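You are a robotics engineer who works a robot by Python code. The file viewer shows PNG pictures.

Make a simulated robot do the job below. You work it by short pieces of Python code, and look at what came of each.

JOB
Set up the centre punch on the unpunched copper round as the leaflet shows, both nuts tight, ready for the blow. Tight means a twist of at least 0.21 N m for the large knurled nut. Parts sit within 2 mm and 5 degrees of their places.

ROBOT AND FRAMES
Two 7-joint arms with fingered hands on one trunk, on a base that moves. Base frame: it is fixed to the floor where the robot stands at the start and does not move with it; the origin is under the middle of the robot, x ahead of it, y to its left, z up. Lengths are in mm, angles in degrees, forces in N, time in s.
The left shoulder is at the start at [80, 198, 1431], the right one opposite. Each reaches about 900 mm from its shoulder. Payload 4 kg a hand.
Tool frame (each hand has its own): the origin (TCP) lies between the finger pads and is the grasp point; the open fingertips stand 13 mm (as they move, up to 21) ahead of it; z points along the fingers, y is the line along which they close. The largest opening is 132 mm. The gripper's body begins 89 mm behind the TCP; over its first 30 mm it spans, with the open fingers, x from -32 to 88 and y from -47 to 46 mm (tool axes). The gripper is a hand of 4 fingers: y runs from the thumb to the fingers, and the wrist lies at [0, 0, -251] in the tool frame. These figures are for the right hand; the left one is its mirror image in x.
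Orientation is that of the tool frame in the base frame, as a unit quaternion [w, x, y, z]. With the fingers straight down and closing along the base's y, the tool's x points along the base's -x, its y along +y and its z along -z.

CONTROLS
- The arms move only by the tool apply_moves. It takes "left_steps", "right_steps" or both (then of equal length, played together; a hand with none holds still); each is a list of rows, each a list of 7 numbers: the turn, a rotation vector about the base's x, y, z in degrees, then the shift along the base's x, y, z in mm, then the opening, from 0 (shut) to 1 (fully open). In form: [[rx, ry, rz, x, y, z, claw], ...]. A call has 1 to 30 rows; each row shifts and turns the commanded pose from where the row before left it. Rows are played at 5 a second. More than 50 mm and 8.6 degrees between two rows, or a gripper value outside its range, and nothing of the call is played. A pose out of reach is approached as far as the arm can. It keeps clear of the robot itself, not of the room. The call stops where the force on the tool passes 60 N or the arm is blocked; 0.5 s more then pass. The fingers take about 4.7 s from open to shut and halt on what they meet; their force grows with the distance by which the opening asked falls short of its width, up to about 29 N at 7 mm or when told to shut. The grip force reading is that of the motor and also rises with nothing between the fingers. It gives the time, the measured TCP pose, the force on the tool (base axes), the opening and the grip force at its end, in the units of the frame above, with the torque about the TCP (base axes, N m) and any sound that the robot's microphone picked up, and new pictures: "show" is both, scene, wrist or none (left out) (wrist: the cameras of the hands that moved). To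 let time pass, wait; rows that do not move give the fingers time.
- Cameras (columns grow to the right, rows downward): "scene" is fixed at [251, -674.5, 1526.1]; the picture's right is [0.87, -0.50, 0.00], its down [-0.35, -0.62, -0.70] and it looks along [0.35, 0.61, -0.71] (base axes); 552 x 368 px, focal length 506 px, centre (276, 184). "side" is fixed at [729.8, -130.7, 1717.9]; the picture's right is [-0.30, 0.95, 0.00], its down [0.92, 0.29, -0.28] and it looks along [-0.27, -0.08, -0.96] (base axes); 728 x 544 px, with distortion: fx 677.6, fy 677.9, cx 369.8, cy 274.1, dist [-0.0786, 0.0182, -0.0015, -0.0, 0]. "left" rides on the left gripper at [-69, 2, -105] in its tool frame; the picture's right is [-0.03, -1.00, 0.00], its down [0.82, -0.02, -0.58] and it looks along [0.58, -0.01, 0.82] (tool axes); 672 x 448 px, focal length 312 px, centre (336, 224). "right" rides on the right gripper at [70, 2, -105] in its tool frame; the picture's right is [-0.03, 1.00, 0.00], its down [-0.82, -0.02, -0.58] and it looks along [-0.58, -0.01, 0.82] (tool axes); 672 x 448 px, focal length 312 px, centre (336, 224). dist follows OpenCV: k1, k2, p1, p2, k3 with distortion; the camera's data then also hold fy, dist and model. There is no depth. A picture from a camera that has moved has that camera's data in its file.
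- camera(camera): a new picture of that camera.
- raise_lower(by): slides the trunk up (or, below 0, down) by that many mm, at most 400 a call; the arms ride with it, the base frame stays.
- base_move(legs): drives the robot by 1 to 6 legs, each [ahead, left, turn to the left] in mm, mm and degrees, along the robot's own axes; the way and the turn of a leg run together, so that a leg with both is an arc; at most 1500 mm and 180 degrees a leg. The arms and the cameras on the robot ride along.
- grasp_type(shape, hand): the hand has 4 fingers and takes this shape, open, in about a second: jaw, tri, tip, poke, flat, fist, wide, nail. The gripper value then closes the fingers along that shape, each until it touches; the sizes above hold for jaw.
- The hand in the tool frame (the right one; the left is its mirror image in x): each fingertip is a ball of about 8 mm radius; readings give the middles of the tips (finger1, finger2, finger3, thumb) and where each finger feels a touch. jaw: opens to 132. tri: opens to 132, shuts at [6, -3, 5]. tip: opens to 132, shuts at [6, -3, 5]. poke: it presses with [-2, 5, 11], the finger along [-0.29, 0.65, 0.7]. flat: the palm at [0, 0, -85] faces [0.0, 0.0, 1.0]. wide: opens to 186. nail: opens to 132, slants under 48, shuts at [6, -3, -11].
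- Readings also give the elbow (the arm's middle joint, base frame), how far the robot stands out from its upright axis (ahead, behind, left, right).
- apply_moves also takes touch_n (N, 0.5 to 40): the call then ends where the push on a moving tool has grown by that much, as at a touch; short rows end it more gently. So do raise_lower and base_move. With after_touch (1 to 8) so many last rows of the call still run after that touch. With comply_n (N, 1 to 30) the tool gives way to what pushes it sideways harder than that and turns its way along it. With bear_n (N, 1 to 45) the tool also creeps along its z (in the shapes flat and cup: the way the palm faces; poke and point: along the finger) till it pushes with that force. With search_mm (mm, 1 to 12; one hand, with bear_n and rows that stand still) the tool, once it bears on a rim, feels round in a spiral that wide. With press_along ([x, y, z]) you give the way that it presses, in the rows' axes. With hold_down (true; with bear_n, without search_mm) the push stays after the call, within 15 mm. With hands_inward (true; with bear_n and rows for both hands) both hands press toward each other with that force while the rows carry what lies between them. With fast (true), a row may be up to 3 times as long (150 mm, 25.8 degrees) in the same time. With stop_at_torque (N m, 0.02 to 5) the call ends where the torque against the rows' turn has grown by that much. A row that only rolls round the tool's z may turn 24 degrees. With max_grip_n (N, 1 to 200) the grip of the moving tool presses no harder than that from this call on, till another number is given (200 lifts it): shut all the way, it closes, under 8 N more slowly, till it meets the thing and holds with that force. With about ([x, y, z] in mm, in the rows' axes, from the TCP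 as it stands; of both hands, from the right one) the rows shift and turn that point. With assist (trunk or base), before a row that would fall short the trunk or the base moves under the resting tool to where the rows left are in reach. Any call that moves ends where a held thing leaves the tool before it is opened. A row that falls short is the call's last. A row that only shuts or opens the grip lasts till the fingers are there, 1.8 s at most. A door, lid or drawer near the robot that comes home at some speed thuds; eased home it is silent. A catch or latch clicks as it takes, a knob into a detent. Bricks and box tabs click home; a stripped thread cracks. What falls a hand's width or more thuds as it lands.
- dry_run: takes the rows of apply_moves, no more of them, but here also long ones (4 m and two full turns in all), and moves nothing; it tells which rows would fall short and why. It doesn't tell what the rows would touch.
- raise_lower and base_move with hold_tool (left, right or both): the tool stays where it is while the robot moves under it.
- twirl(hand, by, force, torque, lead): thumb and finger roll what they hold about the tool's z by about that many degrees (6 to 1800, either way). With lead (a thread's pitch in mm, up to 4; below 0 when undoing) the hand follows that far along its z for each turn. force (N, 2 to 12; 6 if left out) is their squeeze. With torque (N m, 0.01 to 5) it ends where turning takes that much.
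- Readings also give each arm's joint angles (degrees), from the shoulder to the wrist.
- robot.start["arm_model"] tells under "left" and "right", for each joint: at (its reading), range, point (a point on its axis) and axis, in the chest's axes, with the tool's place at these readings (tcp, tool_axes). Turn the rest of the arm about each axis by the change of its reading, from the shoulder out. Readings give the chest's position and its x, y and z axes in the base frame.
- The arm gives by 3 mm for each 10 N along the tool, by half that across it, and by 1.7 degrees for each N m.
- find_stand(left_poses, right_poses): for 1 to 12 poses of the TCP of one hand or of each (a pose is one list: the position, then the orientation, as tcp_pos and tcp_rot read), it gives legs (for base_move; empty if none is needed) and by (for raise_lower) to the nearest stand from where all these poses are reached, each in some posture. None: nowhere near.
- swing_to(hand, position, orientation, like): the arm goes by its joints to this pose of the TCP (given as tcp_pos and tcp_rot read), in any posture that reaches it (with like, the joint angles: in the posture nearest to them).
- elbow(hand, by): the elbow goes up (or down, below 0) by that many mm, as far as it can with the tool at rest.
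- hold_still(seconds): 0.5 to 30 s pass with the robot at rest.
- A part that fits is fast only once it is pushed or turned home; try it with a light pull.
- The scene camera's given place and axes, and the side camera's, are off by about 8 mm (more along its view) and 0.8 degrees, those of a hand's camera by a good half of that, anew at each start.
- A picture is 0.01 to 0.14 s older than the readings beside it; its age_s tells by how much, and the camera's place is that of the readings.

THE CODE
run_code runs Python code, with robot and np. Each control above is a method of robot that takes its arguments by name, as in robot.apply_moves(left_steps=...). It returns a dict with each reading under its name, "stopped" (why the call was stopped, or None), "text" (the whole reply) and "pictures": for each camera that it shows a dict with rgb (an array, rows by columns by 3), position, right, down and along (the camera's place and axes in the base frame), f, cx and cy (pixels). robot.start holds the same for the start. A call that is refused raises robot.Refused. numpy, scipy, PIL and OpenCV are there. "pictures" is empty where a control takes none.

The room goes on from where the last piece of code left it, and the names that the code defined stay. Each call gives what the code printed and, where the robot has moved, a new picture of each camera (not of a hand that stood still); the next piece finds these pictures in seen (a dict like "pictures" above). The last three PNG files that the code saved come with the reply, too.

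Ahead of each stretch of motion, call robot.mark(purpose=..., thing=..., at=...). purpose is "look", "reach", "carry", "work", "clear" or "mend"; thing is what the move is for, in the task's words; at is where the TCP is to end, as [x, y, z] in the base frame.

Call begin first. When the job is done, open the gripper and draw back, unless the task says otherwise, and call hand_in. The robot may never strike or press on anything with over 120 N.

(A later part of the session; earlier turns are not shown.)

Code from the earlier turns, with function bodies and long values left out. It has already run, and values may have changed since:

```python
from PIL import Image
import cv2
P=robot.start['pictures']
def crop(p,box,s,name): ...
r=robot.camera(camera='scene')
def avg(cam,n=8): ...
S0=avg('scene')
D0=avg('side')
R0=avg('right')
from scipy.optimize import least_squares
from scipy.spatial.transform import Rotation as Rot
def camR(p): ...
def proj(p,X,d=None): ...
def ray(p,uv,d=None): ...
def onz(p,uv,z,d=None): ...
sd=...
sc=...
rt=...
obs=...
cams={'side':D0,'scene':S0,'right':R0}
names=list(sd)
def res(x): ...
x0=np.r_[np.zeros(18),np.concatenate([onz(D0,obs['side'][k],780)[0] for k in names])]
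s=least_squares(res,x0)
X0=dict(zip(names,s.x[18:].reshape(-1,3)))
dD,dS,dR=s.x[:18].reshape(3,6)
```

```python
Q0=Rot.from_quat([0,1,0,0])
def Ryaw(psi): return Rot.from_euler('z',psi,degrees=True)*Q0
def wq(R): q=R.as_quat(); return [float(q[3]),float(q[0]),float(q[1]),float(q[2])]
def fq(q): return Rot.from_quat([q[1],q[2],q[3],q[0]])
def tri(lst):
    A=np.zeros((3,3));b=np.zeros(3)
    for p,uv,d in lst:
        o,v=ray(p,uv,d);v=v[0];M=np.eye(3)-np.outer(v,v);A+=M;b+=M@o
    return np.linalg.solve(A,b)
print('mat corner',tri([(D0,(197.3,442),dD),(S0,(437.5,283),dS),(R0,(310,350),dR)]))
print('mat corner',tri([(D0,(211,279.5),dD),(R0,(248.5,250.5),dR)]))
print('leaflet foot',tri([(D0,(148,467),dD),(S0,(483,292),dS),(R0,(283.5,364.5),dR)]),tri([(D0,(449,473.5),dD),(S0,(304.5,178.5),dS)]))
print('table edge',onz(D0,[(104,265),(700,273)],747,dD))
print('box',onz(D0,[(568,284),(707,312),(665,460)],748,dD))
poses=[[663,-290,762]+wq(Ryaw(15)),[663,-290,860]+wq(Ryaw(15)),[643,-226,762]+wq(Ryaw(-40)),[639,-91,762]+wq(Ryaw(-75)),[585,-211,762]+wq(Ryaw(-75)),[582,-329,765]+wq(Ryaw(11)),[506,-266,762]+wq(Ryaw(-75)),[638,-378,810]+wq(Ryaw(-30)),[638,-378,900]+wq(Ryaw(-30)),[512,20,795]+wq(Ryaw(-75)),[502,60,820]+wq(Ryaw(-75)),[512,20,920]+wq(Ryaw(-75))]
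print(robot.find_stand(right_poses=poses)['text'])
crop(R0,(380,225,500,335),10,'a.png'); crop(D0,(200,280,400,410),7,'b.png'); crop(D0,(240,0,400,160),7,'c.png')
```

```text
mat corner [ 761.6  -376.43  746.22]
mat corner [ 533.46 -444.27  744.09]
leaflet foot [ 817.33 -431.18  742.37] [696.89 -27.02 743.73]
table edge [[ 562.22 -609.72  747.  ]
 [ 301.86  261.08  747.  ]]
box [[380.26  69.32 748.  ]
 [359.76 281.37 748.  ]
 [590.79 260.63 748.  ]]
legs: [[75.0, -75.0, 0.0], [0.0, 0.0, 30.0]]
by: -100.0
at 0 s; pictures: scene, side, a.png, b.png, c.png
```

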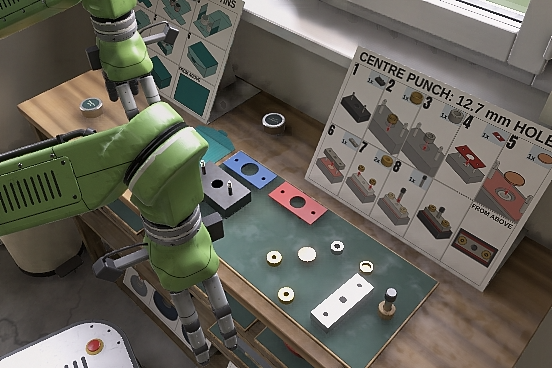

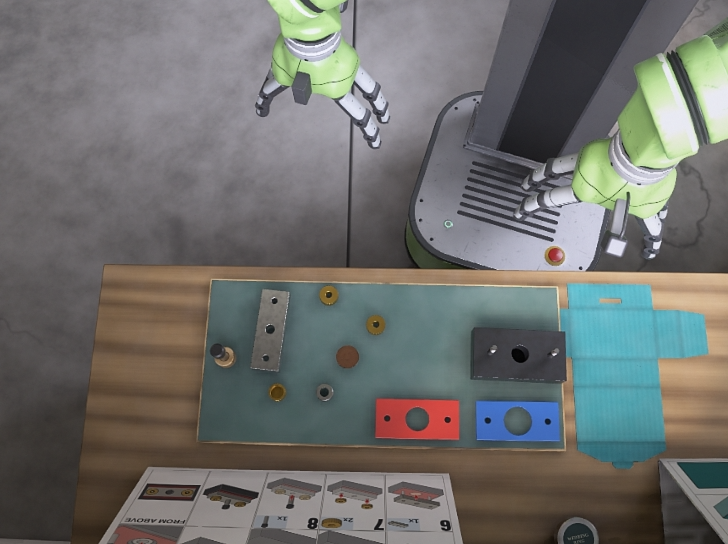

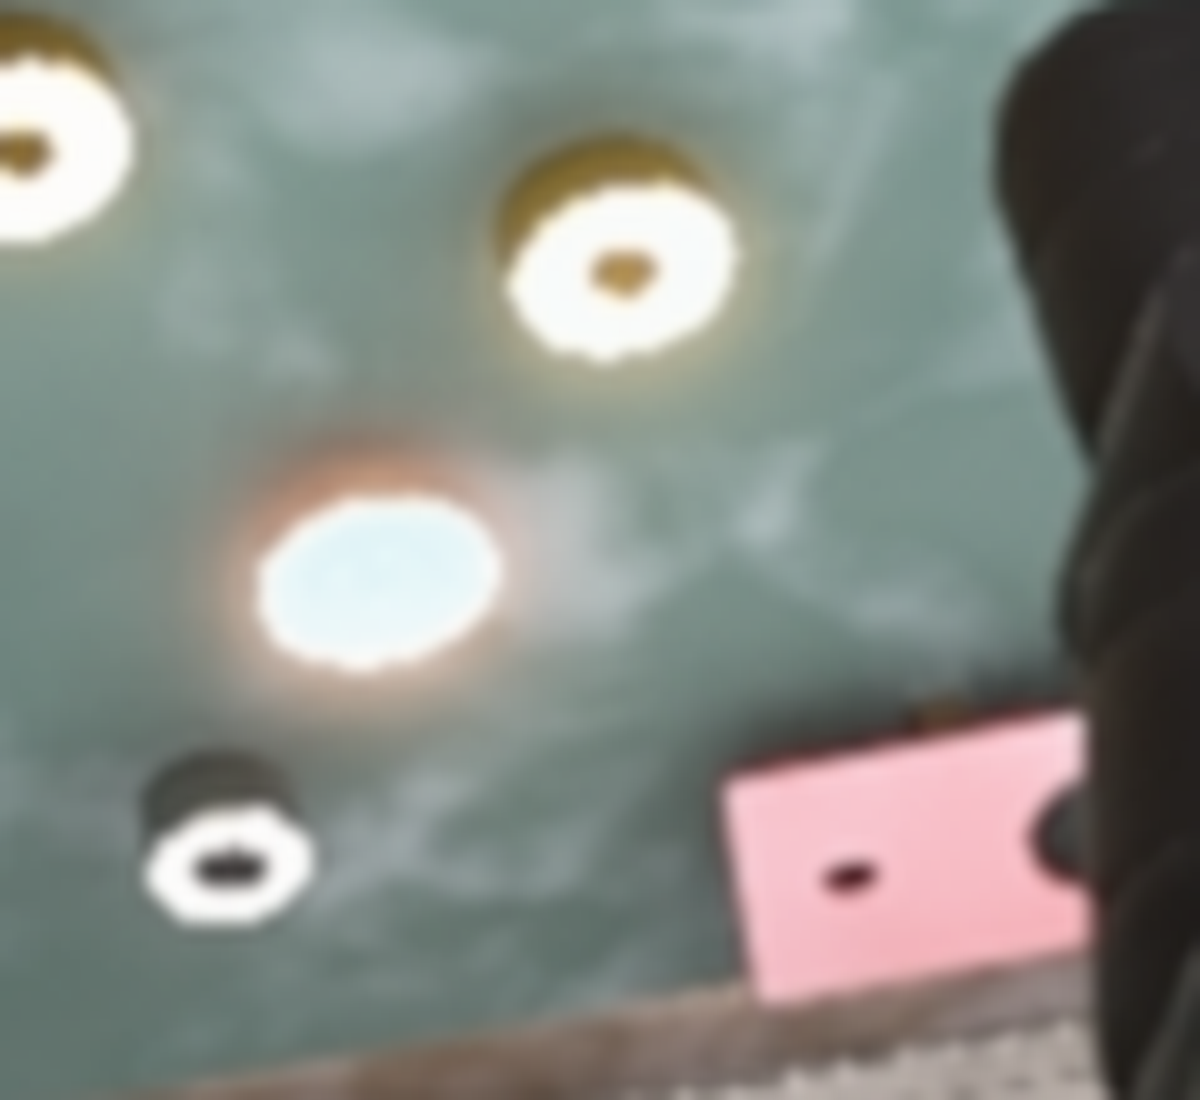

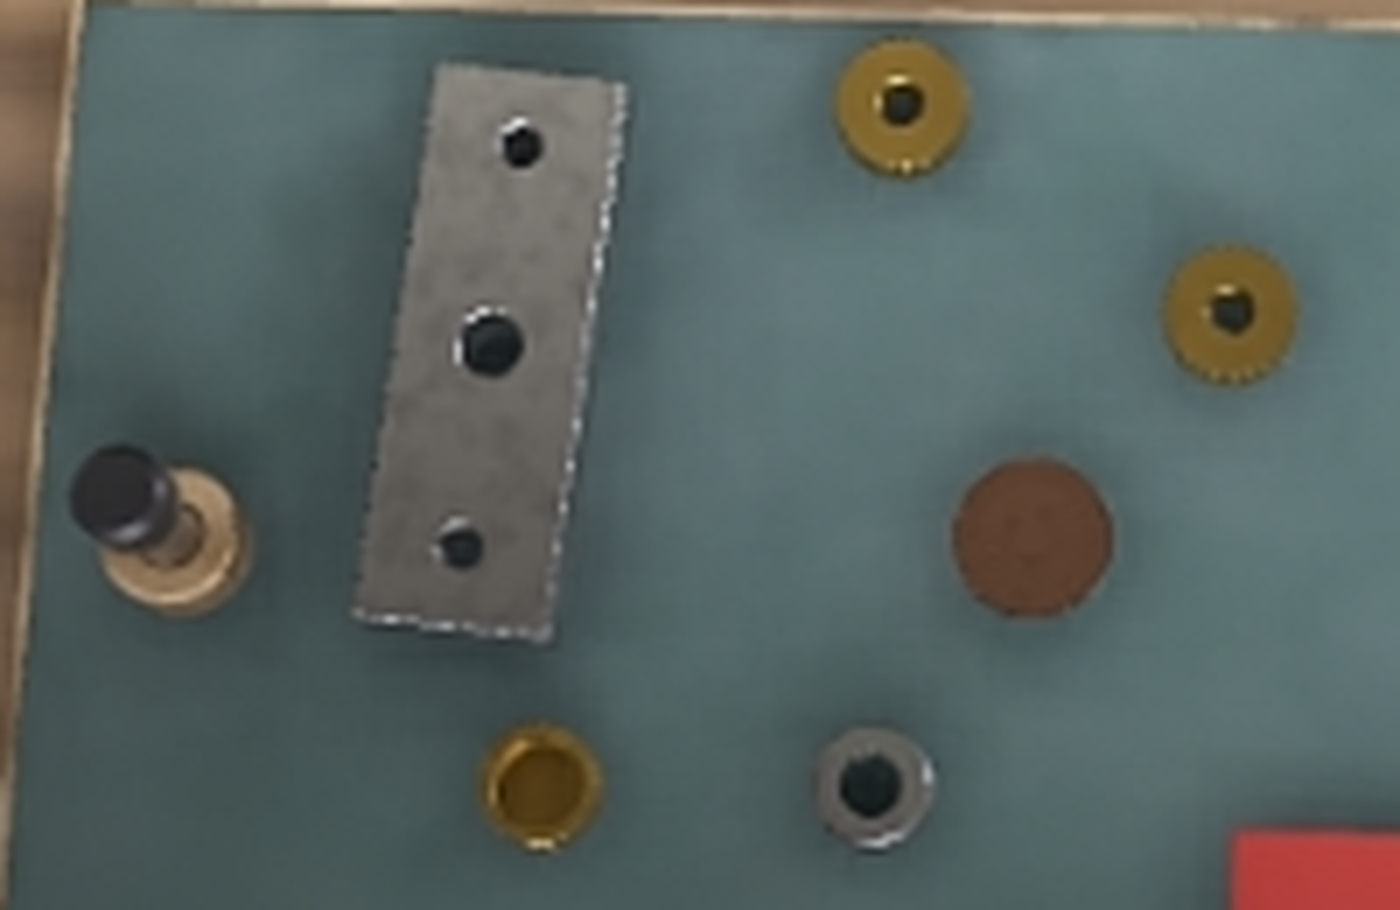

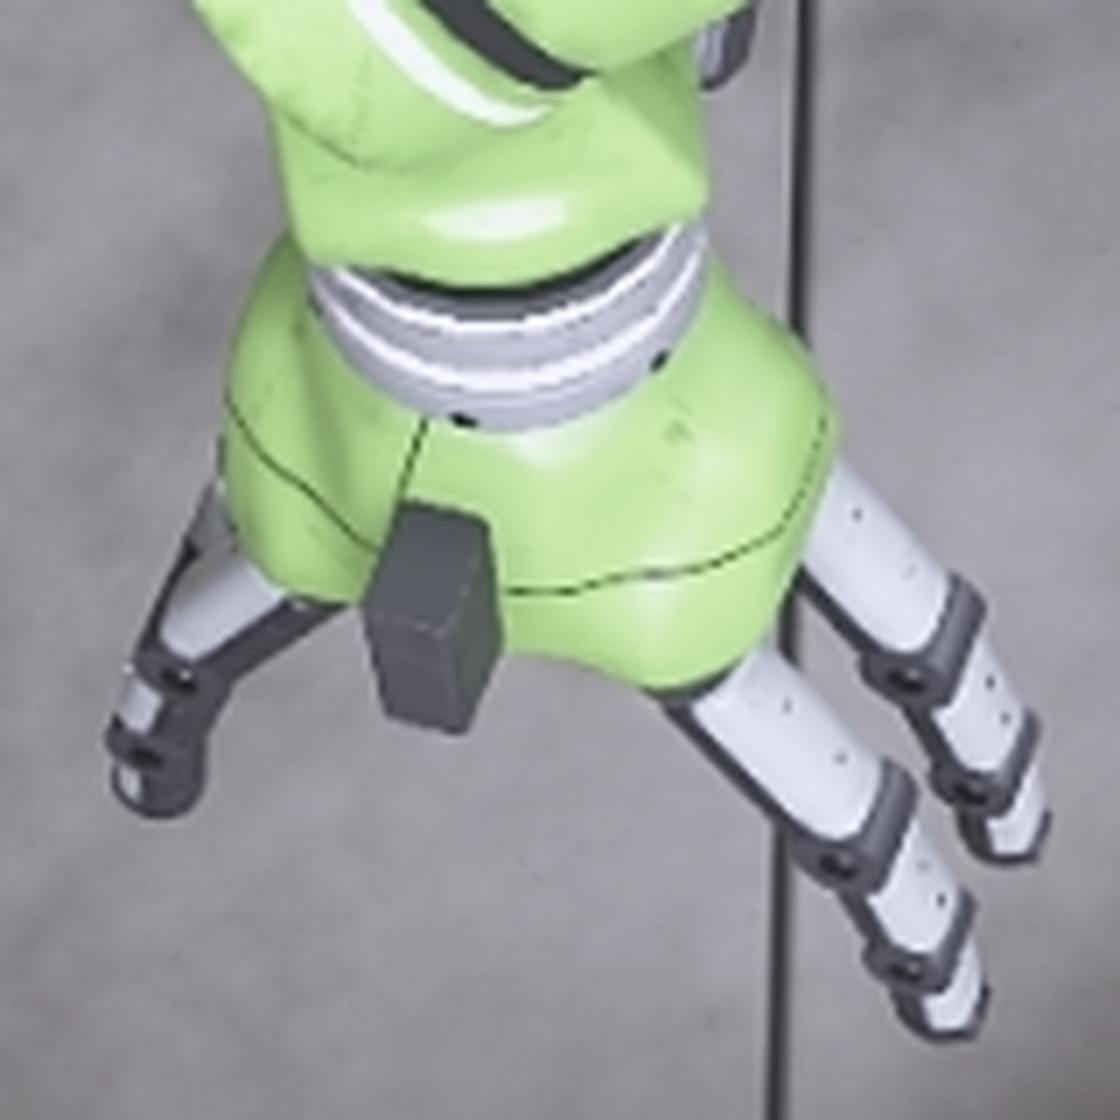

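```python
AM=robot.start['arm_model']
def fk(h,q,full=False):
    m=AM[h]; R=np.eye(3); t=np.zeros(3); pts=[]
    for i in range(7):
        p=np.array(m['point'][i]); a=np.array(m['axis'][i]); a=a/np.linalg.norm(a)
        pts.append(R@p+t)
        Ri=cv2.Rodrigues(a*np.radians(q[i]-m['at'][i]))[0]
        t=t+R@(p-Ri@p); R=R@Ri
    pos=R@np.array(m['tcp'])+t; M=R@np.array(m['tool_axes']).T
    return (pos,M,np.array(pts)) if full else (pos,M)
def ik(h,pos,R,stand,q0=None):
    x,y,hd,z=stand; Rb=Rot.from_euler('z',hd,degrees=True)
    p=Rb.inv().apply(np.array(pos)-[x,y,z]); M=(Rb.inv()*R).as_matrix()
    rg=np.array(AM[h]['range']); q0=np.array(AM[h]['at'] if q0 is None else q0,float)
    def f(q):
        a,b=fk(h,q); return np.r_[a-p,300*cv2.Rodrigues(b@M.T)[0].ravel(),0.003*(q-q0)]
    s=least_squares(f,np.clip(q0,rg[:,0]+4.1,rg[:,1]-4.1),bounds=(rg[:,0]+4,rg[:,1]-4),max_nfev=60)
    return s.x,np.linalg.norm(s.fun[:6])
for stand in [(2,-2,0,1230),(2,-2,0,1160),(75,-75,16,1280),(75,-75,16,1230)]:
    print(stand)
    for p in poses:
        q,e=ik('right',p[:3],fq(p[3:]),stand); print('  ',p[:3],np.round(q),round(e,1))
print('base front', onz(D0,[(412,245),(440,265),(560,270),(600,245)],250,dD))
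```

```text
(2, -2, 0, 1230)
   [663, -290, 762] [   9.   47.   12.   28.   34. -106.  -80.] 0.0
   [663, -290, 860] [   9.   43.   24.   36.   47. -130.  -67.] 0.0
   [643, -226, 762] [   3.   35.   23.   35.   38. -114.  -15.] 0.0
   [639, -91, 762] [ -11.   35.   30.   23.   34. -108.   30.] 0.0
   [585, -211, 762] [   1.   14.   40.   46.   43. -124.   27.] 0.0
   [582, -329, 765] [  15.   19.   34.   46.   43. -124.  -72.] 0.0
   [506, -266, 762] [   9.   -9.   58.   54.   46. -129.   22.] 0.0
   [638, -378, 810] [  18.   42.   21.   33.   40. -119.  -37.] 0.0
   [638, -378, 900] [  18.   44.   26.   40.   55. -141.  -23.] 0.0
   [512, 20, 795] [ -27.    6.   53.   45.   48. -131.   60.] 0.0
   [502, 60, 820] [ -32.    9.   52.   46.   51. -137.   68.] 0.0
   [512, 20, 920] [ -27.    8.   70.   39.   70. -160.   82.] 0.0
(2, -2, 0, 1160)
   [663, -290, 762] [   9.   43.   21.   35.   43. -123.  -71.] 0.0
   [663, -290, 860] [   9.   45.   30.   35.   57. -144.  -57.] 0.0
   [643, -226, 762] [   3.   33.   32.   38.   47. -129.   -6.] 0.0
   [639, -91, 762] [ -11.   33.   38.   28.   43. -123.   39.] 0.0
   [585, -211, 762] [   1.   13.   50.   45.   53. -138.   36.] 0.0
   [582, -329, 765] [  15.   19.   40.   50.   55. -141.  -61.] 0.0
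   [506, -266, 762] [   9.  -11.   71.   50.   55. -142.   32.] 0.0
   [638, -378, 810] [  18.   43.   25.   39.   51. -136.  -27.] 0.0
   [638, -378, 900] [  18.   47.   31.   37.   68. -157.  -10.] 0.0
   [512, 20, 795] [ -27.    8.   58.   49.   62. -151.   74.] 0.0
   [502, 60, 820] [ -32.   11.   59.   45.   66. -155.   82.] 0.0
   [512, 20, 920] [ -27.   13.   88.   16.   71. -160.   82.] 0.0
(75, -75, 16, 1280)
   [663, -290, 762] [  22.    2.   44.   48.   39. -117.  -72.] 0.0
   [663, -290, 860] [  22.    3.   48.   60.   57. -144.  -54.] 0.0
   [643, -226, 762] [  14.   -5.   50.   50.   39. -117.   -9.] 0.0
   [639, -91, 762] [  -3.    0.   51.   42.   37. -113.   42.] 0.0
   [585, -211, 762] [  11.  -26.   75.   42.   36. -110.   25.] 0.0
   [582, -329, 765] [  29.  -18.   57.   59.   41. -121.  -73.] 0.0
   [506, -266, 762] [  20.  -45.   74.   64.   38. -114.   18.] 0.0
   [638, -378, 810] [  33.    1.   46.   57.   47. -131.  -30.] 0.0
   [638, -378, 900] [  33.    1.   57.   58.   66. -155.  -11.] 0.0
   [512, 20, 795] [ -25.  -19.   68.   49.   42. -122.   67.] 0.0
   [502, 60, 820] [ -30.  -13.   66.   49.   45. -127.   76.] 0.0
   [512, 20, 920] [ -25.  -18.   80.   53.   66. -154.   91.] 0.0
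(75, -75, 16, 1230)
   [663, -290, 762] [  22.    2.   46.   55.   47. -130.  -64.] 0.0
   [663, -290, 860] [  22.    3.   56.   57.   69. -158.  -42.] 0.0
   [643, -226, 762] [  14.   -5.   53.   56.   47. -130.   -1.] 0.0
   [639, -91, 762] [  -3.   -1.   54.   48.   45. -126.   49.] 0.0
   [585, -211, 762] [  11.  -27.   75.   51.   43. -124.   33.] 0.0
   [582, -329, 765] [  29.  -16.   55.   69.   52. -137.  -62.] 0.0
   [506, -266, 762] [  20.  -51.   86.   63.   42. -121.   22.] 0.0
   [638, -378, 810] [  33.    1.   49.   61.   58. -145.  -20.] 0.0
   [638, -378, 900] [  33.   -2.   74.   44.   70. -159.   -8.] 0.0
   [512, 20, 795] [ -25.  -21.   77.   47.   47. -130.   73.] 0.0
   [502, 60, 820] [ -30.  -14.   74.   47.   52. -137.   82.] 0.0
   [512, 20, 920] [ -25.  -18.   91.   45.   71. -160.   96.] 8.0
base front [[ 218.44 -192.94  250.  ]
 [ 245.38 -118.54  250.  ]
 [ 174.61  146.52  250.  ]
 [  87.53  222.4   250.  ]]
at 0 s; pictures: none, as the robot has not moved
```

```python
ST=dict(robot.start)
CMD={'right':[np.array(ST['right_tcp_pos'],float),Ryaw(0),1.0],'left':[np.array(ST['left_tcp_pos'],float),Ryaw(0),1.0]}
def rows_to(h,wps,step=35,dstep=7.5,n=None,ease=True):
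    # wps: list of (pos,R,claw); smooth path through them
    p,R,c=CMD[h]; P=[np.array(p,float)];RR=[R];C=[c]
    for w in wps:
        P.append(np.array(w[0],float)); RR.append(w[1] if w[1] is not None else RR[-1]); C.append(w[2] if w[2] is not None else C[-1])
    L=[max(np.linalg.norm(P[i+1]-P[i])/step,np.degrees((RR[i+1]*RR[i].inv()).magnitude())/dstep,1e-3) for i in range(len(wps))]
    T=np.r_[0,np.cumsum(L)]
    if n is None: n=int(np.ceil(T[-1]+(1 if ease and T[-1]>2 else 0)))
    w=np.ones(n)
    if ease and n>3: w[0]=w[-1]=0.5
    ts=np.cumsum(w)/w.sum()*T[-1]; rows=[];lp,lR=P[0],RR[0]
    for t in ts:
        i=min(np.searchsorted(T,t-1e-9)-1,len(L)-1);i=max(i,0);a=min((t-T[i])/L[i],1)
        q=P[i]+a*(P[i+1]-P[i]); Rq=Rot.from_rotvec(a*(RR[i+1]*RR[i].inv()).as_rotvec())*RR[i]
        rows.append([*map(float,np.degrees((Rq*lR.inv()).as_rotvec())),*map(float,q-lp),float(np.clip(C[i]+a*(C[i+1]-C[i]),0,1))]); lp,lR=q,Rq
    return rows
def commit(h,rows):
    for r in rows:
        CMD[h][0]=CMD[h][0]+np.array(r[3:6]); CMD[h][1]=Rot.from_rotvec(np.radians(r[:3]))*CMD[h][1]; CMD[h][2]=r[6]
def brief(r,h='right'):
    ST.update(r)
    for l in r['text'].split('\n'):
        if not (l.startswith(('left' if h=='right' else 'right' if h=='left' else 'zzz')+'_') or l.startswith(('stands','chest axes','robot x','trunk')) or 'elbow' in l[:12]): print(l)
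    if r['stopped']: print('STOPPED:',r['stopped'])
def play(right=None,left=None,quiet=False,**kw):
    a={}
    if right: a['right_steps']=right
    if left: a['left_steps']=left
    r=robot.apply_moves(**a,**kw)
    if right: commit('right',right)
    if left: commit('left',left)
    ST.update(r)
    if not quiet or r['stopped']: brief(r,'both' if left and right else 'left' if left else 'right')
    return r
def pose(h='right'): return np.array(ST[h+'_tcp_pos'],float),fq(ST[h+'_tcp_rot'])
for pos,tilt in [((330,200,800),0),((330,200,800),15),((340,220,810),15),((350,230,810),12)]:
    az=np.degrees(np.arctan2(20-pos[1],512-pos[0]))
    RL=Ryaw(az+180)*Rot.from_euler('y',tilt,degrees=True)
    q,e=ik('left',pos,RL,(2,-2,0,1230)); print(pos,tilt,az,np.round(q),e,RL.apply([0,0,1]),np.array(pos)+RL.apply([-69,2,-105]))
print(ik('right',[560,-300,930],Ryaw(10),(2,-2,0,1430)),ik('right',[560,-300,930],Ryaw(10),(2,-2,0,1230)))
pos=(340,220,1010); RL=Ryaw(130.7)*Rot.from_euler('y',15,degrees=True)
lr=rows_to('left',[(pos,RL,1.0)],dstep=8); rr=rows_to('right',[([560,-300,930],Ryaw(15),0.35)],n=len(lr))
print(len(lr),robot.dry_run(left_steps=lr,right_steps=rr)['text'])
```

```text
(330, 200, 800) 0 -44.683451952727 [  1. -44.  58. 101. 115. 154. -20.] 7.35834590689626e-05 [ 0.  0. -1.] [279.53 247.1  905.  ]
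(330, 200, 800) 15 -44.683451952727 [ 14. -44.  44. 116. 141. 137. -15.] 9.302097415990232e-05 [ 0.18 -0.18 -0.97] [261.88 264.55 883.56]
(340, 220, 810) 15 -49.30446896050799 [ 19. -50.  59. 105. 142. 138. -25.] 1.2616903129276246e-05 [ 0.17 -0.2  -0.97] [277.31 289.83 893.56]
(350, 230, 810) 12 -52.35237935989236 [ 18. -48.  64.  98. 137. 141. -30.] 6.438994074257746e-05 [ 0.13 -0.16 -0.98] [293.86 299.5  898.36]
(array([  11.91,   11.14,   37.63,   47.74,   40.42, -119.11,  -71.5 ]), np.float64(0.0001103718558664783)) (array([  11.91,   10.33,   70.83,   35.74,   70.42, -159.81,  -41.49]), np.float64(0.00013381761219406098))
18 every row is in reach
left fingertips at the last pose, as now bent (base frame): [[271.0, 185.0, 1002.0], [294.0, 158.0, 1011.0], [406.0, 255.0, 1011.0], [384.0, 281.0, 1002.0]]
right fingertips at the last pose, as now bent (base frame): [[523.0, -233.0, 927.0], [558.0, -223.0, 927.0], [596.0, -366.0, 927.0], [561.0, -375.0, 927.0]]
at 0 s; pictures: scene, side
```

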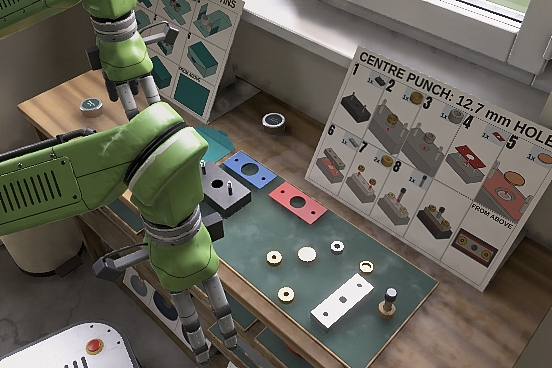

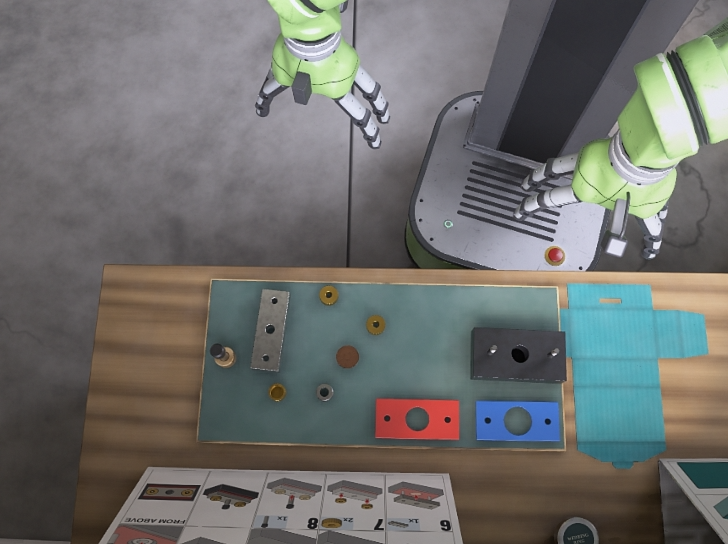

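```python
robot.mark(purpose='reach',thing='brass slug cup',at=[565,-300,905])
r=robot.grasp_type(shape='tip',hand='right'); brief(r)
lr=rows_to('left',[(pos,RL,1.0)],dstep=8); rr=rows_to('right',[([565,-300,905],Ryaw(15),0.33)],n=len(lr))
r=play(right=rr,left=lr)
r=robot.raise_lower(by=-200,hold_tool='right'); brief(r,'both')
CMD['left'][0]=CMD['left'][0]-[0,0,200]
```

```text
clock: 0.9
right_tcp_pos: [330.5, -318.6, 964.8]
right_tcp_rot: [-0.001, 0.0, 1.0, 0.001]
right_ft_force: [0.7, 0.6, -0.9]
right_torque: [0.0, -0.02, -0.02]
right_gripper_width: 131.9
right_grasp_force: 0.1
right_shape: tip
right_fingertips: [[18.3, 73.9, 6.0], [-18.3, 74.0, 5.0], [-17.3, -73.7, 5.7], [18.6, -73.9, 4.7]]
right_joint angles: [25.7, -43.2, 62.9, 87.4, 51.5, -136.6, -64.2]
chest position: [2.0, -1.9, 1430.4]
clock: 4.3
left_tcp_pos: [347.8, 170.7, 1011.1]
left_tcp_rot: [0.047, 0.749, -0.653, 0.102]
left_ft_force: [0.9, -0.2, 0.8]
left_torque: [-0.02, 0.03, 0.02]
left_gripper_width: 131.9
left_grasp_force: 0.0
left_shape: jaw
left_fingertips: [[-17.8, 73.3, 4.8], [17.8, 73.8, 5.7], [18.0, -73.9, 5.1], [-18.3, -74.4, 5.8]]
left_joint angles: [5.9, -40.6, 52.7, 106.4, 131.1, 150.5, -54.4]
right_tcp_pos: [506.8, -303.2, 921.1]
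right_tcp_rot: [-0.001, -0.096, 0.995, 0.001]
right_ft_force: [0.1, 0.6, -1.1]
right_torque: [-0.01, 0.05, 0.03]
right_gripper_width: 52.3
right_grasp_force: 25.3
right_shape: tip
right_fingertips: [[17.9, 32.0, 5.4], [-17.4, 32.5, 4.6], [-17.5, -32.0, 5.5], [18.0, -35.1, 5.3]]
right_joint angles: [14.0, -3.5, 47.8, 54.1, 42.1, -122.1, -73.0]
left joints allow a turn about the tool's z of: [130.0, -230.0]
right joints allow a turn about the tool's z of: [250.0, -100.0]
chest position: [1.7, -0.7, 1427.7]
stops so far: 1
stopped in row 15 (left hand): the arm was blocked (arm near the robot's body); the commanded pose is now the measured one
STOPPED: stopped in row 15 (left hand): the arm was blocked (arm near the robot's body); the commanded pose is now the measured one
clock: 9.0
left_tcp_pos: [350.4, 171.4, 900.8]
left_tcp_rot: [0.047, 0.749, -0.653, 0.101]
left_ft_force: [0.3, 0.6, -0.3]
left_torque: [0.02, 0.0, -0.02]
left_gripper_width: 131.9
left_grasp_force: 0.0
left_shape: jaw
left_fingertips: [[-17.8, 73.3, 4.8], [17.8, 73.8, 5.7], [18.0, -73.9, 5.1], [-18.3, -74.4, 5.8]]
left_joint angles: [5.9, -35.3, 43.0, 110.7, 131.2, 150.4, -54.2]
right_tcp_pos: [508.8, -303.5, 922.3]
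right_tcp_rot: [-0.002, -0.096, 0.995, 0.001]
right_ft_force: [-0.4, 0.6, 0.3]
right_torque: [0.0, -0.01, 0.02]
right_gripper_width: 56.5
right_grasp_force: 0.1
right_shape: tip
right_fingertips: [[18.2, 36.8, 5.4], [-17.8, 36.4, 5.2], [-17.7, -35.9, 5.1], [17.4, -36.6, 5.1]]
right_joint angles: [14.0, -6.3, 62.8, 53.9, 56.4, -143.3, -58.7]
right hand out of reach, approached as far as the arm can: row 1
chest position: [2.9, -2.1, 1331.9]
stops so far: 1
at 9 s; pictures: scene, right, left, side
```

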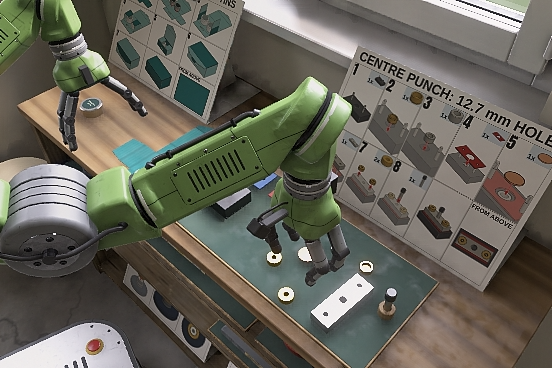

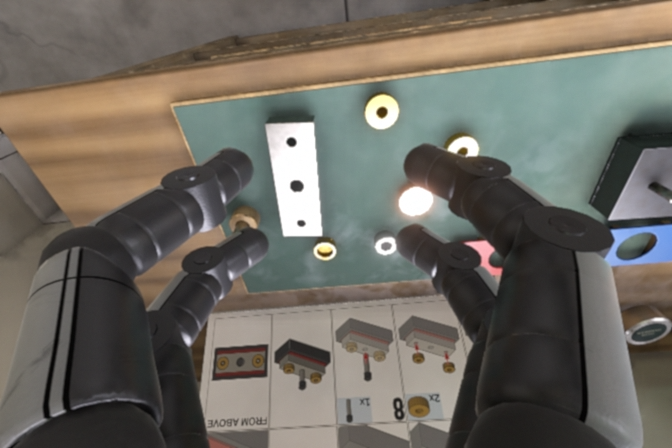

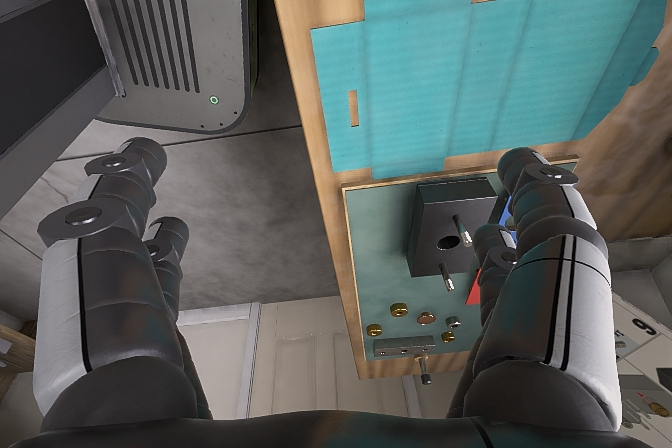

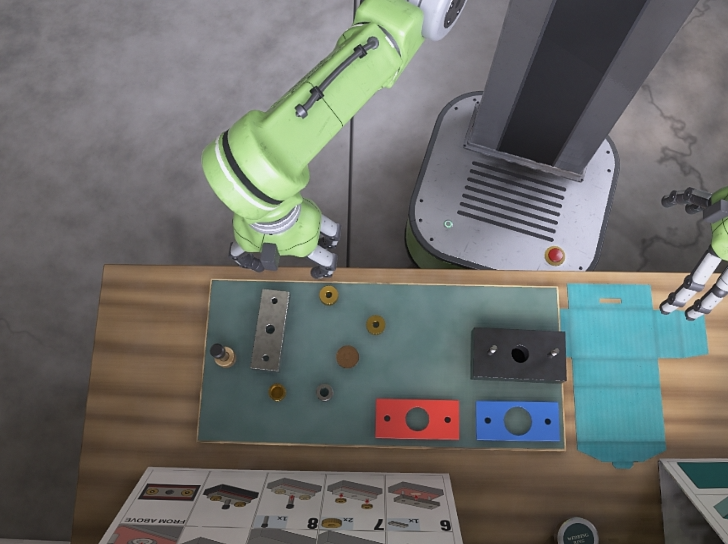

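```python
V={}
def snap(name,cam='right',n=6):
    p=avg(cam,n); p['st']=dict(ST); p['cam']=cam; V[name]=p; return p
R0['cam']='right';D0['cam']='side';S0['cam']='scene';V.update(R0=R0,D0=D0,S0=S0)
R1=snap('R1'); L1=snap('L1','left')
for p,h in((R1,'right'),(L1,'left')):
    t,R=pose(h); print(R.inv().apply(p['position']-t), (camR(p)@R.as_matrix()).round(4).tolist())
t,R=np.array(robot.start['right_tcp_pos']),fq(robot.start['right_tcp_rot']);print(R.inv().apply(R0['position']-t), (camR(R0)@R.as_matrix()).round(4).tolist())
t,R=pose()
for uv in [(478,168),(565,228),(188,178)]:
    o,v=ray(R1,uv); o=R.inv().apply(o-t); v=R.inv().apply(v[0]); print(o+v*(29-o[0])/v[0])
def sync(h):
    t,R=pose(h); CMD[h][0]=t; CMD[h][1]=R
sync('right');sync('left'); CMD['right'][2]=56.5/132
az=np.degrees(np.arctan2(20-275,512-385)); RL=Ryaw(az+180)*Rot.from_euler('y',15,degrees=True)
cupT=X0['cup']-Ryaw(15).apply([18,0,0])
rr=rows_to('right',[([cupT[0],cupT[1],915],Ryaw(15),0.3)],step=25); lr=rows_to('left',[((385,275,895),RL,1.0)],n=len(rr))
print(len(rr),cupT,robot.dry_run(left_steps=lr,right_steps=rr)['text'])
crop(R1,(170,80,510,300),4.5,'a.png'); crop(L1,(350,170,520,390),6,'b.png')
```

```text
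[  70.49    0.76 -104.03] [[-0.0236, 0.9997, 0.001], [-0.8157, -0.0187, -0.5781], [-0.5779, -0.0145, 0.8159]]
[ -69.32    1.21 -104.82] [[-0.026, -0.9997, -0.0001], [0.8161, -0.0212, -0.5775], [0.5773, -0.0151, 0.8164]]
[  68.4     1.31 -105.3 ] [[-0.0247, 0.9997, 0.0026], [-0.8164, -0.0187, -0.5772], [-0.577, -0.0164, 0.8166]]
[ 29.    42.43 -17.69]
[ 29.    50.04 -48.6 ]
[ 29.   -44.44 -20.31]
8 [ 680.35 -285.35  760.28] every row is in reach
left fingertips at the last pose, as now bent (base frame): [[310.0, 257.0, 886.0], [325.0, 225.0, 895.0], [458.0, 292.0, 895.0], [442.0, 323.0, 886.0]]
right fingertips at the last pose, as now bent (base frame): [[652.0, -255.0, 911.0], [687.0, -246.0, 911.0], [705.0, -316.0, 911.0], [671.0, -325.0, 911.0]]
at 9 s; pictures: scene, side, a.png, b.png
```

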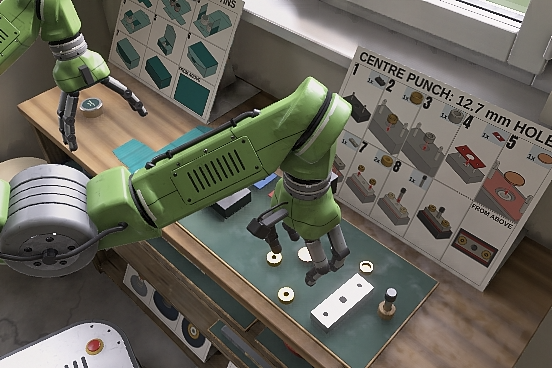

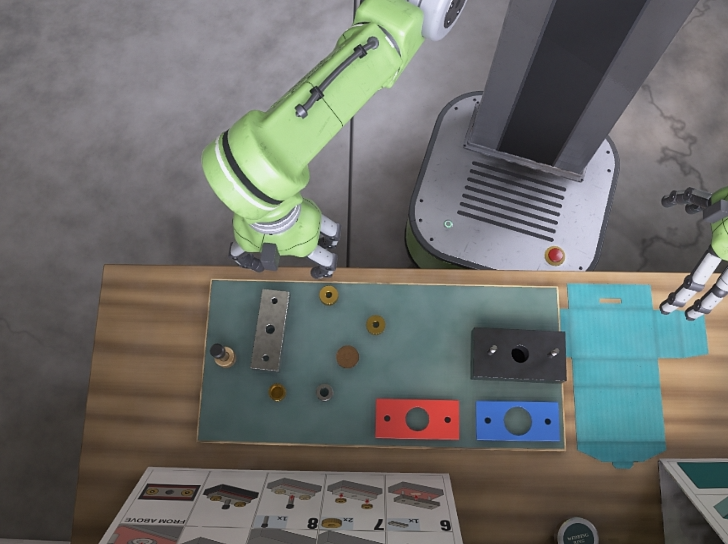

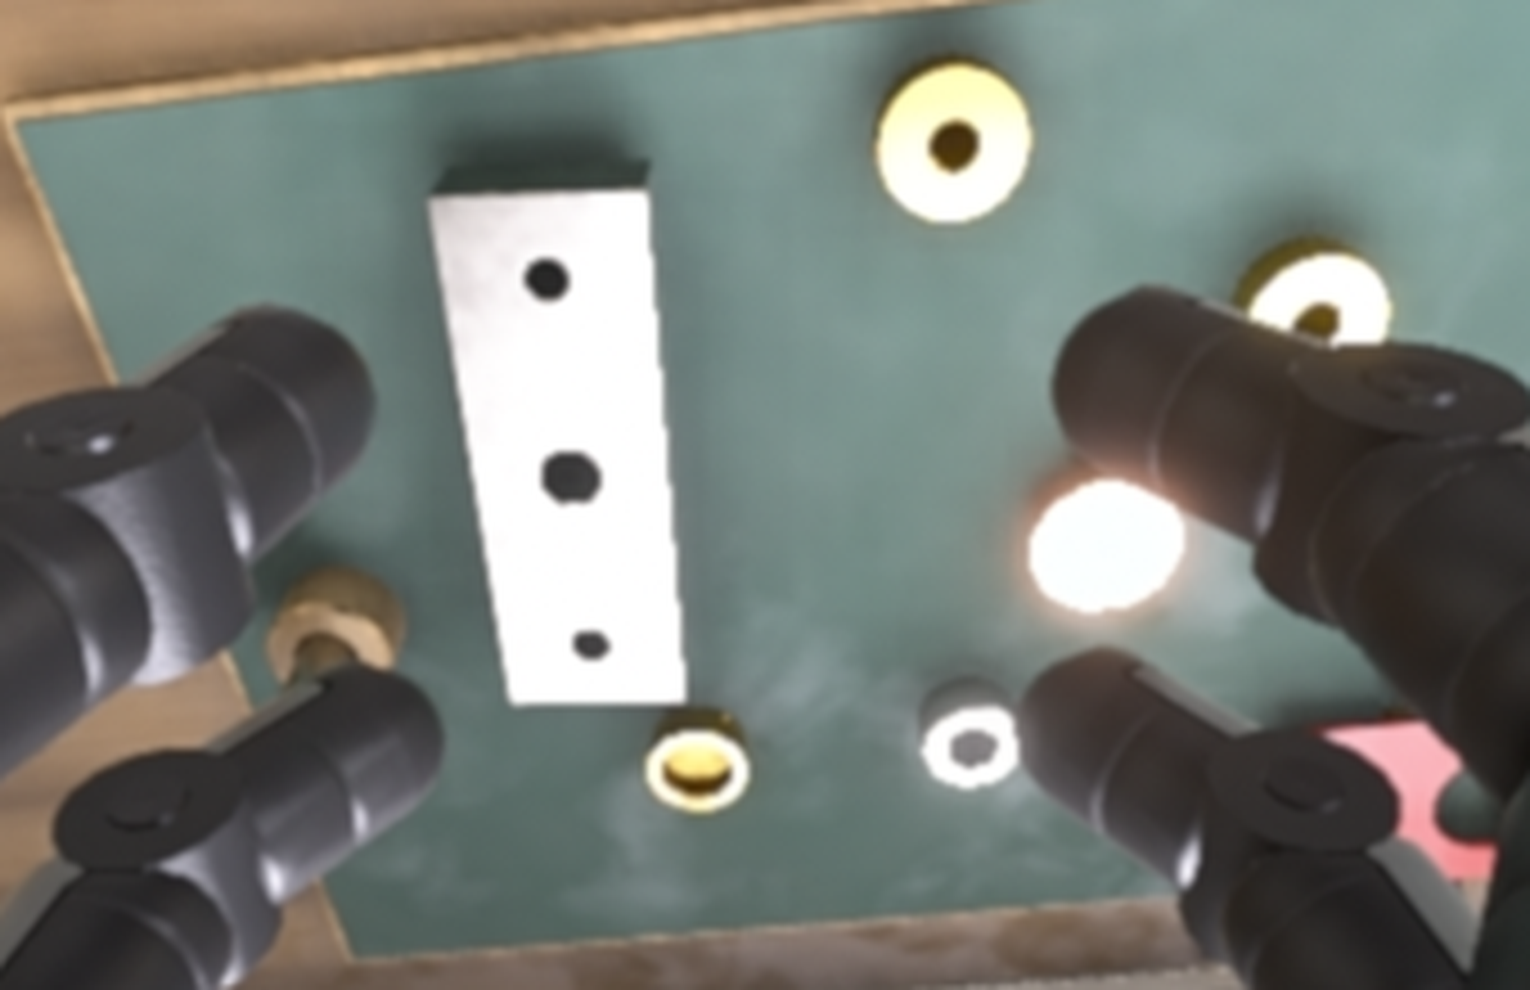

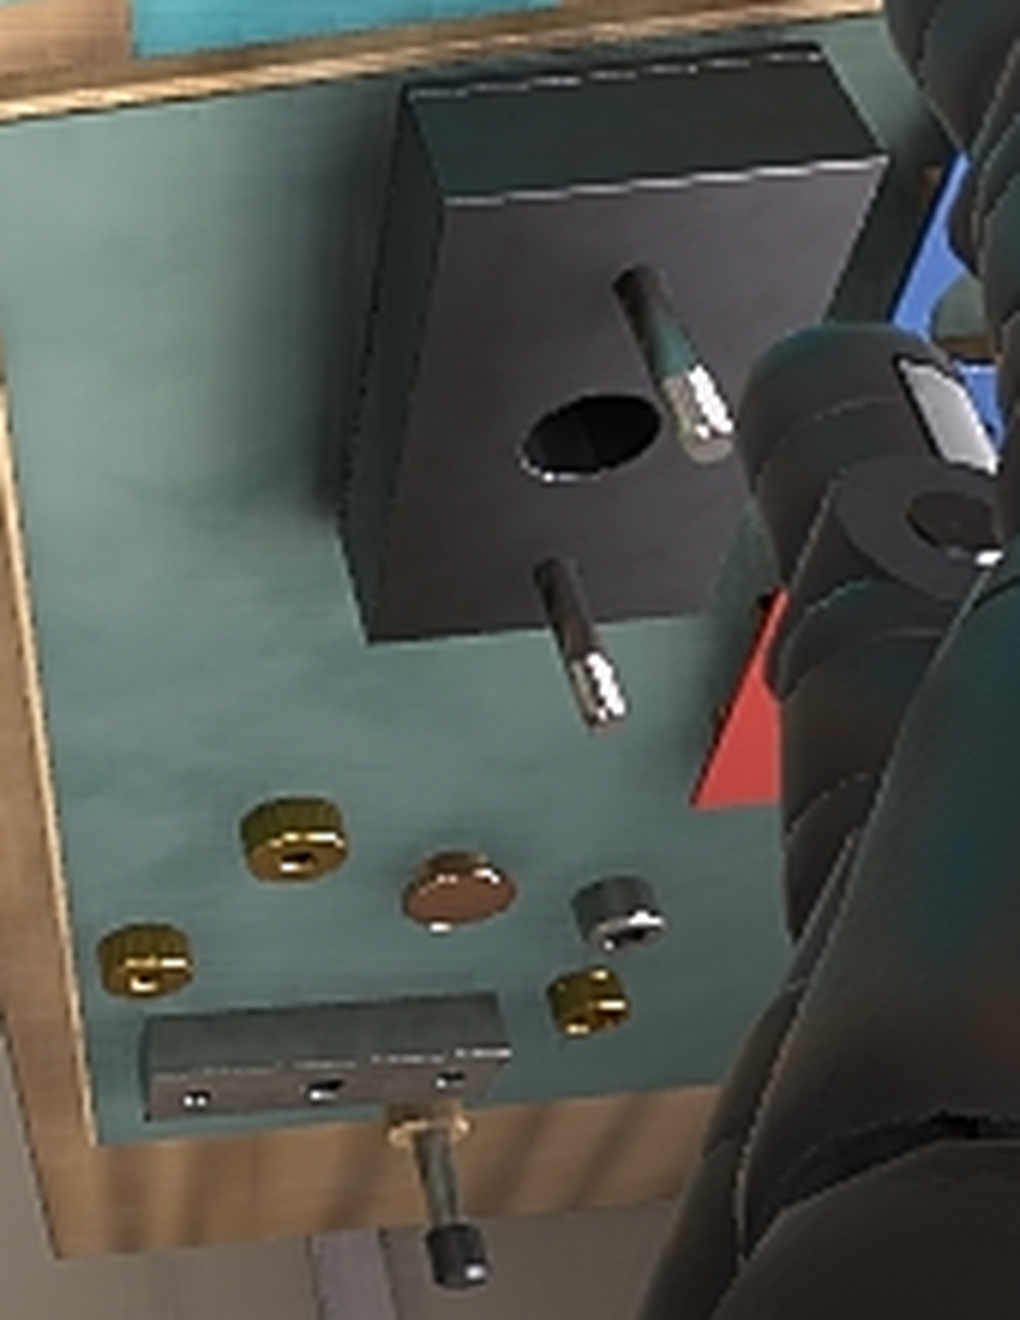

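```python
robot.mark(purpose='reach',thing='brass slug cup',at=[float(cupT[0]),float(cupT[1]),820])
r=play(right=rr,left=lr)
if not r['stopped']:
    R2=snap('R2')
    r=robot.raise_lower(by=-95); brief(r,'both')
    for h in CMD: CMD[h][0]=CMD[h][0]-[0,0,95]
    R3=snap('R3'); L2=snap('L2','left')
    for p in (R2,R3):
        t,R=np.array(p['st']['right_tcp_pos']),fq(p['st']['right_tcp_rot']); print(R.inv().apply(p['position']-t),p['position'])
print(CMD)
```

```text
clock: 11.8
left_tcp_pos: [383.1, 274.9, 896.0]
left_tcp_rot: [0.07, 0.843, -0.521, 0.112]
left_ft_force: [-0.2, 0.3, -0.2]
left_torque: [0.0, 0.03, -0.01]
left_gripper_width: 131.9
left_grasp_force: 0.1
left_shape: jaw
left_fingertips: [[-17.8, 73.3, 4.8], [17.8, 73.8, 5.7], [18.0, -73.9, 5.1], [-18.3, -74.4, 5.8]]
left_joint angles: [26.6, -26.5, 46.1, 97.0, 130.7, 155.2, -58.9]
right_tcp_pos: [680.7, -286.3, 915.3]
right_tcp_rot: [0.001, -0.129, 0.992, -0.001]
right_ft_force: [-0.6, -0.3, -0.5]
right_torque: [0.0, -0.04, -0.04]
right_gripper_width: 40.6
right_grasp_force: 0.2
right_shape: tip
right_fingertips: [[18.1, 27.6, 5.5], [-18.4, 27.8, 4.8], [-18.3, -28.1, 5.7], [18.0, -28.2, 5.2]]
right_joint angles: [8.5, 49.0, 18.3, 25.4, 37.1, -112.9, -76.4]
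left joints allow a turn about the tool's z of: [120.0, -230.0]
right joints allow a turn about the tool's z of: [250.0, -100.0]
chest position: [3.6, -1.6, 1331.0]
stops so far: 1
clock: 13.5
left_tcp_pos: [383.2, 274.1, 800.6]
left_tcp_rot: [0.069, 0.843, -0.521, 0.112]
left_ft_force: [0.4, -0.1, 0.2]
left_torque: [-0.01, -0.03, 0.01]
left_gripper_width: 131.9
left_grasp_force: 0.1
left_shape: jaw
left_fingertips: [[-17.8, 73.3, 4.8], [17.8, 73.8, 5.7], [18.0, -73.9, 5.1], [-18.3, -74.4, 5.8]]
left_joint angles: [26.6, -26.9, 46.5, 96.5, 131.7, 154.0, -57.9]
right_tcp_pos: [679.3, -286.5, 819.8]
right_tcp_rot: [0.002, -0.13, 0.991, -0.001]
right_ft_force: [0.8, 0.1, -0.3]
right_torque: [-0.02, -0.01, 0.01]
right_gripper_width: 40.6
right_grasp_force: 0.2
right_shape: tip
right_fingertips: [[18.1, 27.6, 5.5], [-18.4, 27.8, 4.8], [-18.3, -28.1, 5.7], [18.0, -28.2, 5.2]]
right_joint angles: [8.4, 49.6, 16.4, 26.9, 37.3, -113.3, -76.2]
chest position: [3.6, -0.3, 1237.8]
stops so far: 1
[  71.39    0.6  -103.92] [ 611.3 -303.8 1019.1]
[  69.19    0.41 -105.36] [ 611.9 -303.8  924.9]
{'right': [array([ 680.35, -285.35,  820.  ]), Rotation.from_matrix(array([[-0.97, -0.26,  0.  ],
                            [-0.26,  0.97, -0.  ],
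                            [-0.  , -0.  , -1.  ]])), 0.3], 'left': [array([385., 275., 800.]), Rotation.from_matrix(array([[ 0.43, -0.9 ,  0.12],
                            [-0.86, -0.45, -0.23],
                            [ 0.26,  0.  , -0.97]])), 1.0]}
at 14 s; pictures: scene, right, left, side
```

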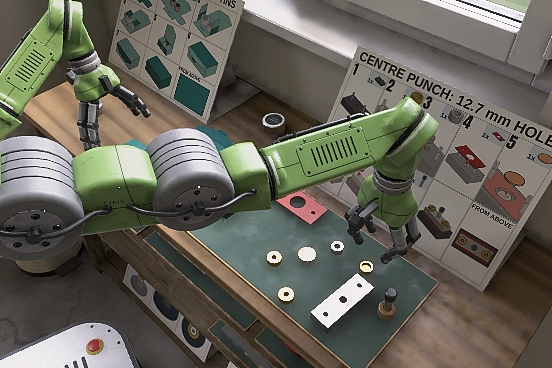

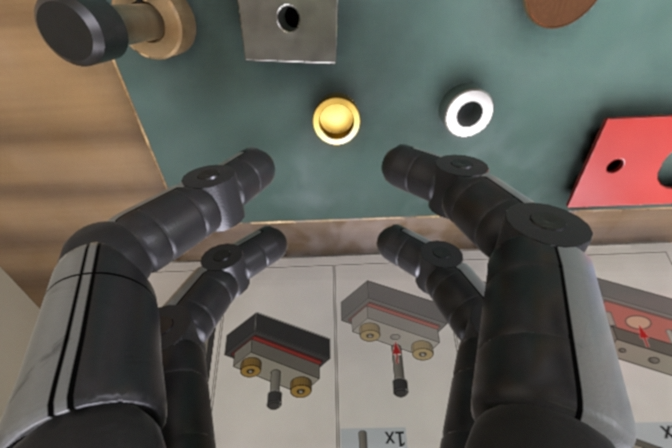

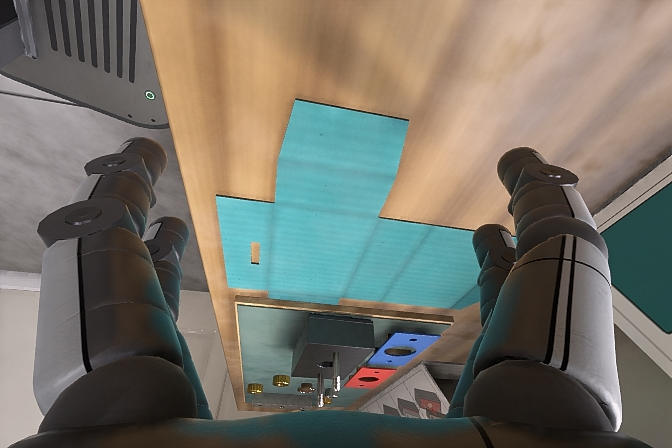

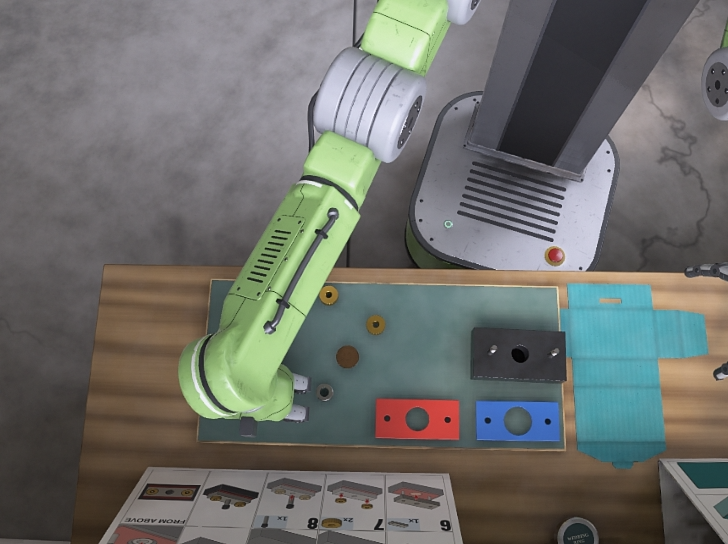

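```python
crop(R2,(100,0,672,300),2.7,'a.png'); crop(R3,(200,70,510,280),5,'b.png'); crop(L2,(235,300,450,420),7,'c.png')
```

```text
at 14 s; pictures: a.png, b.png, c.png
```

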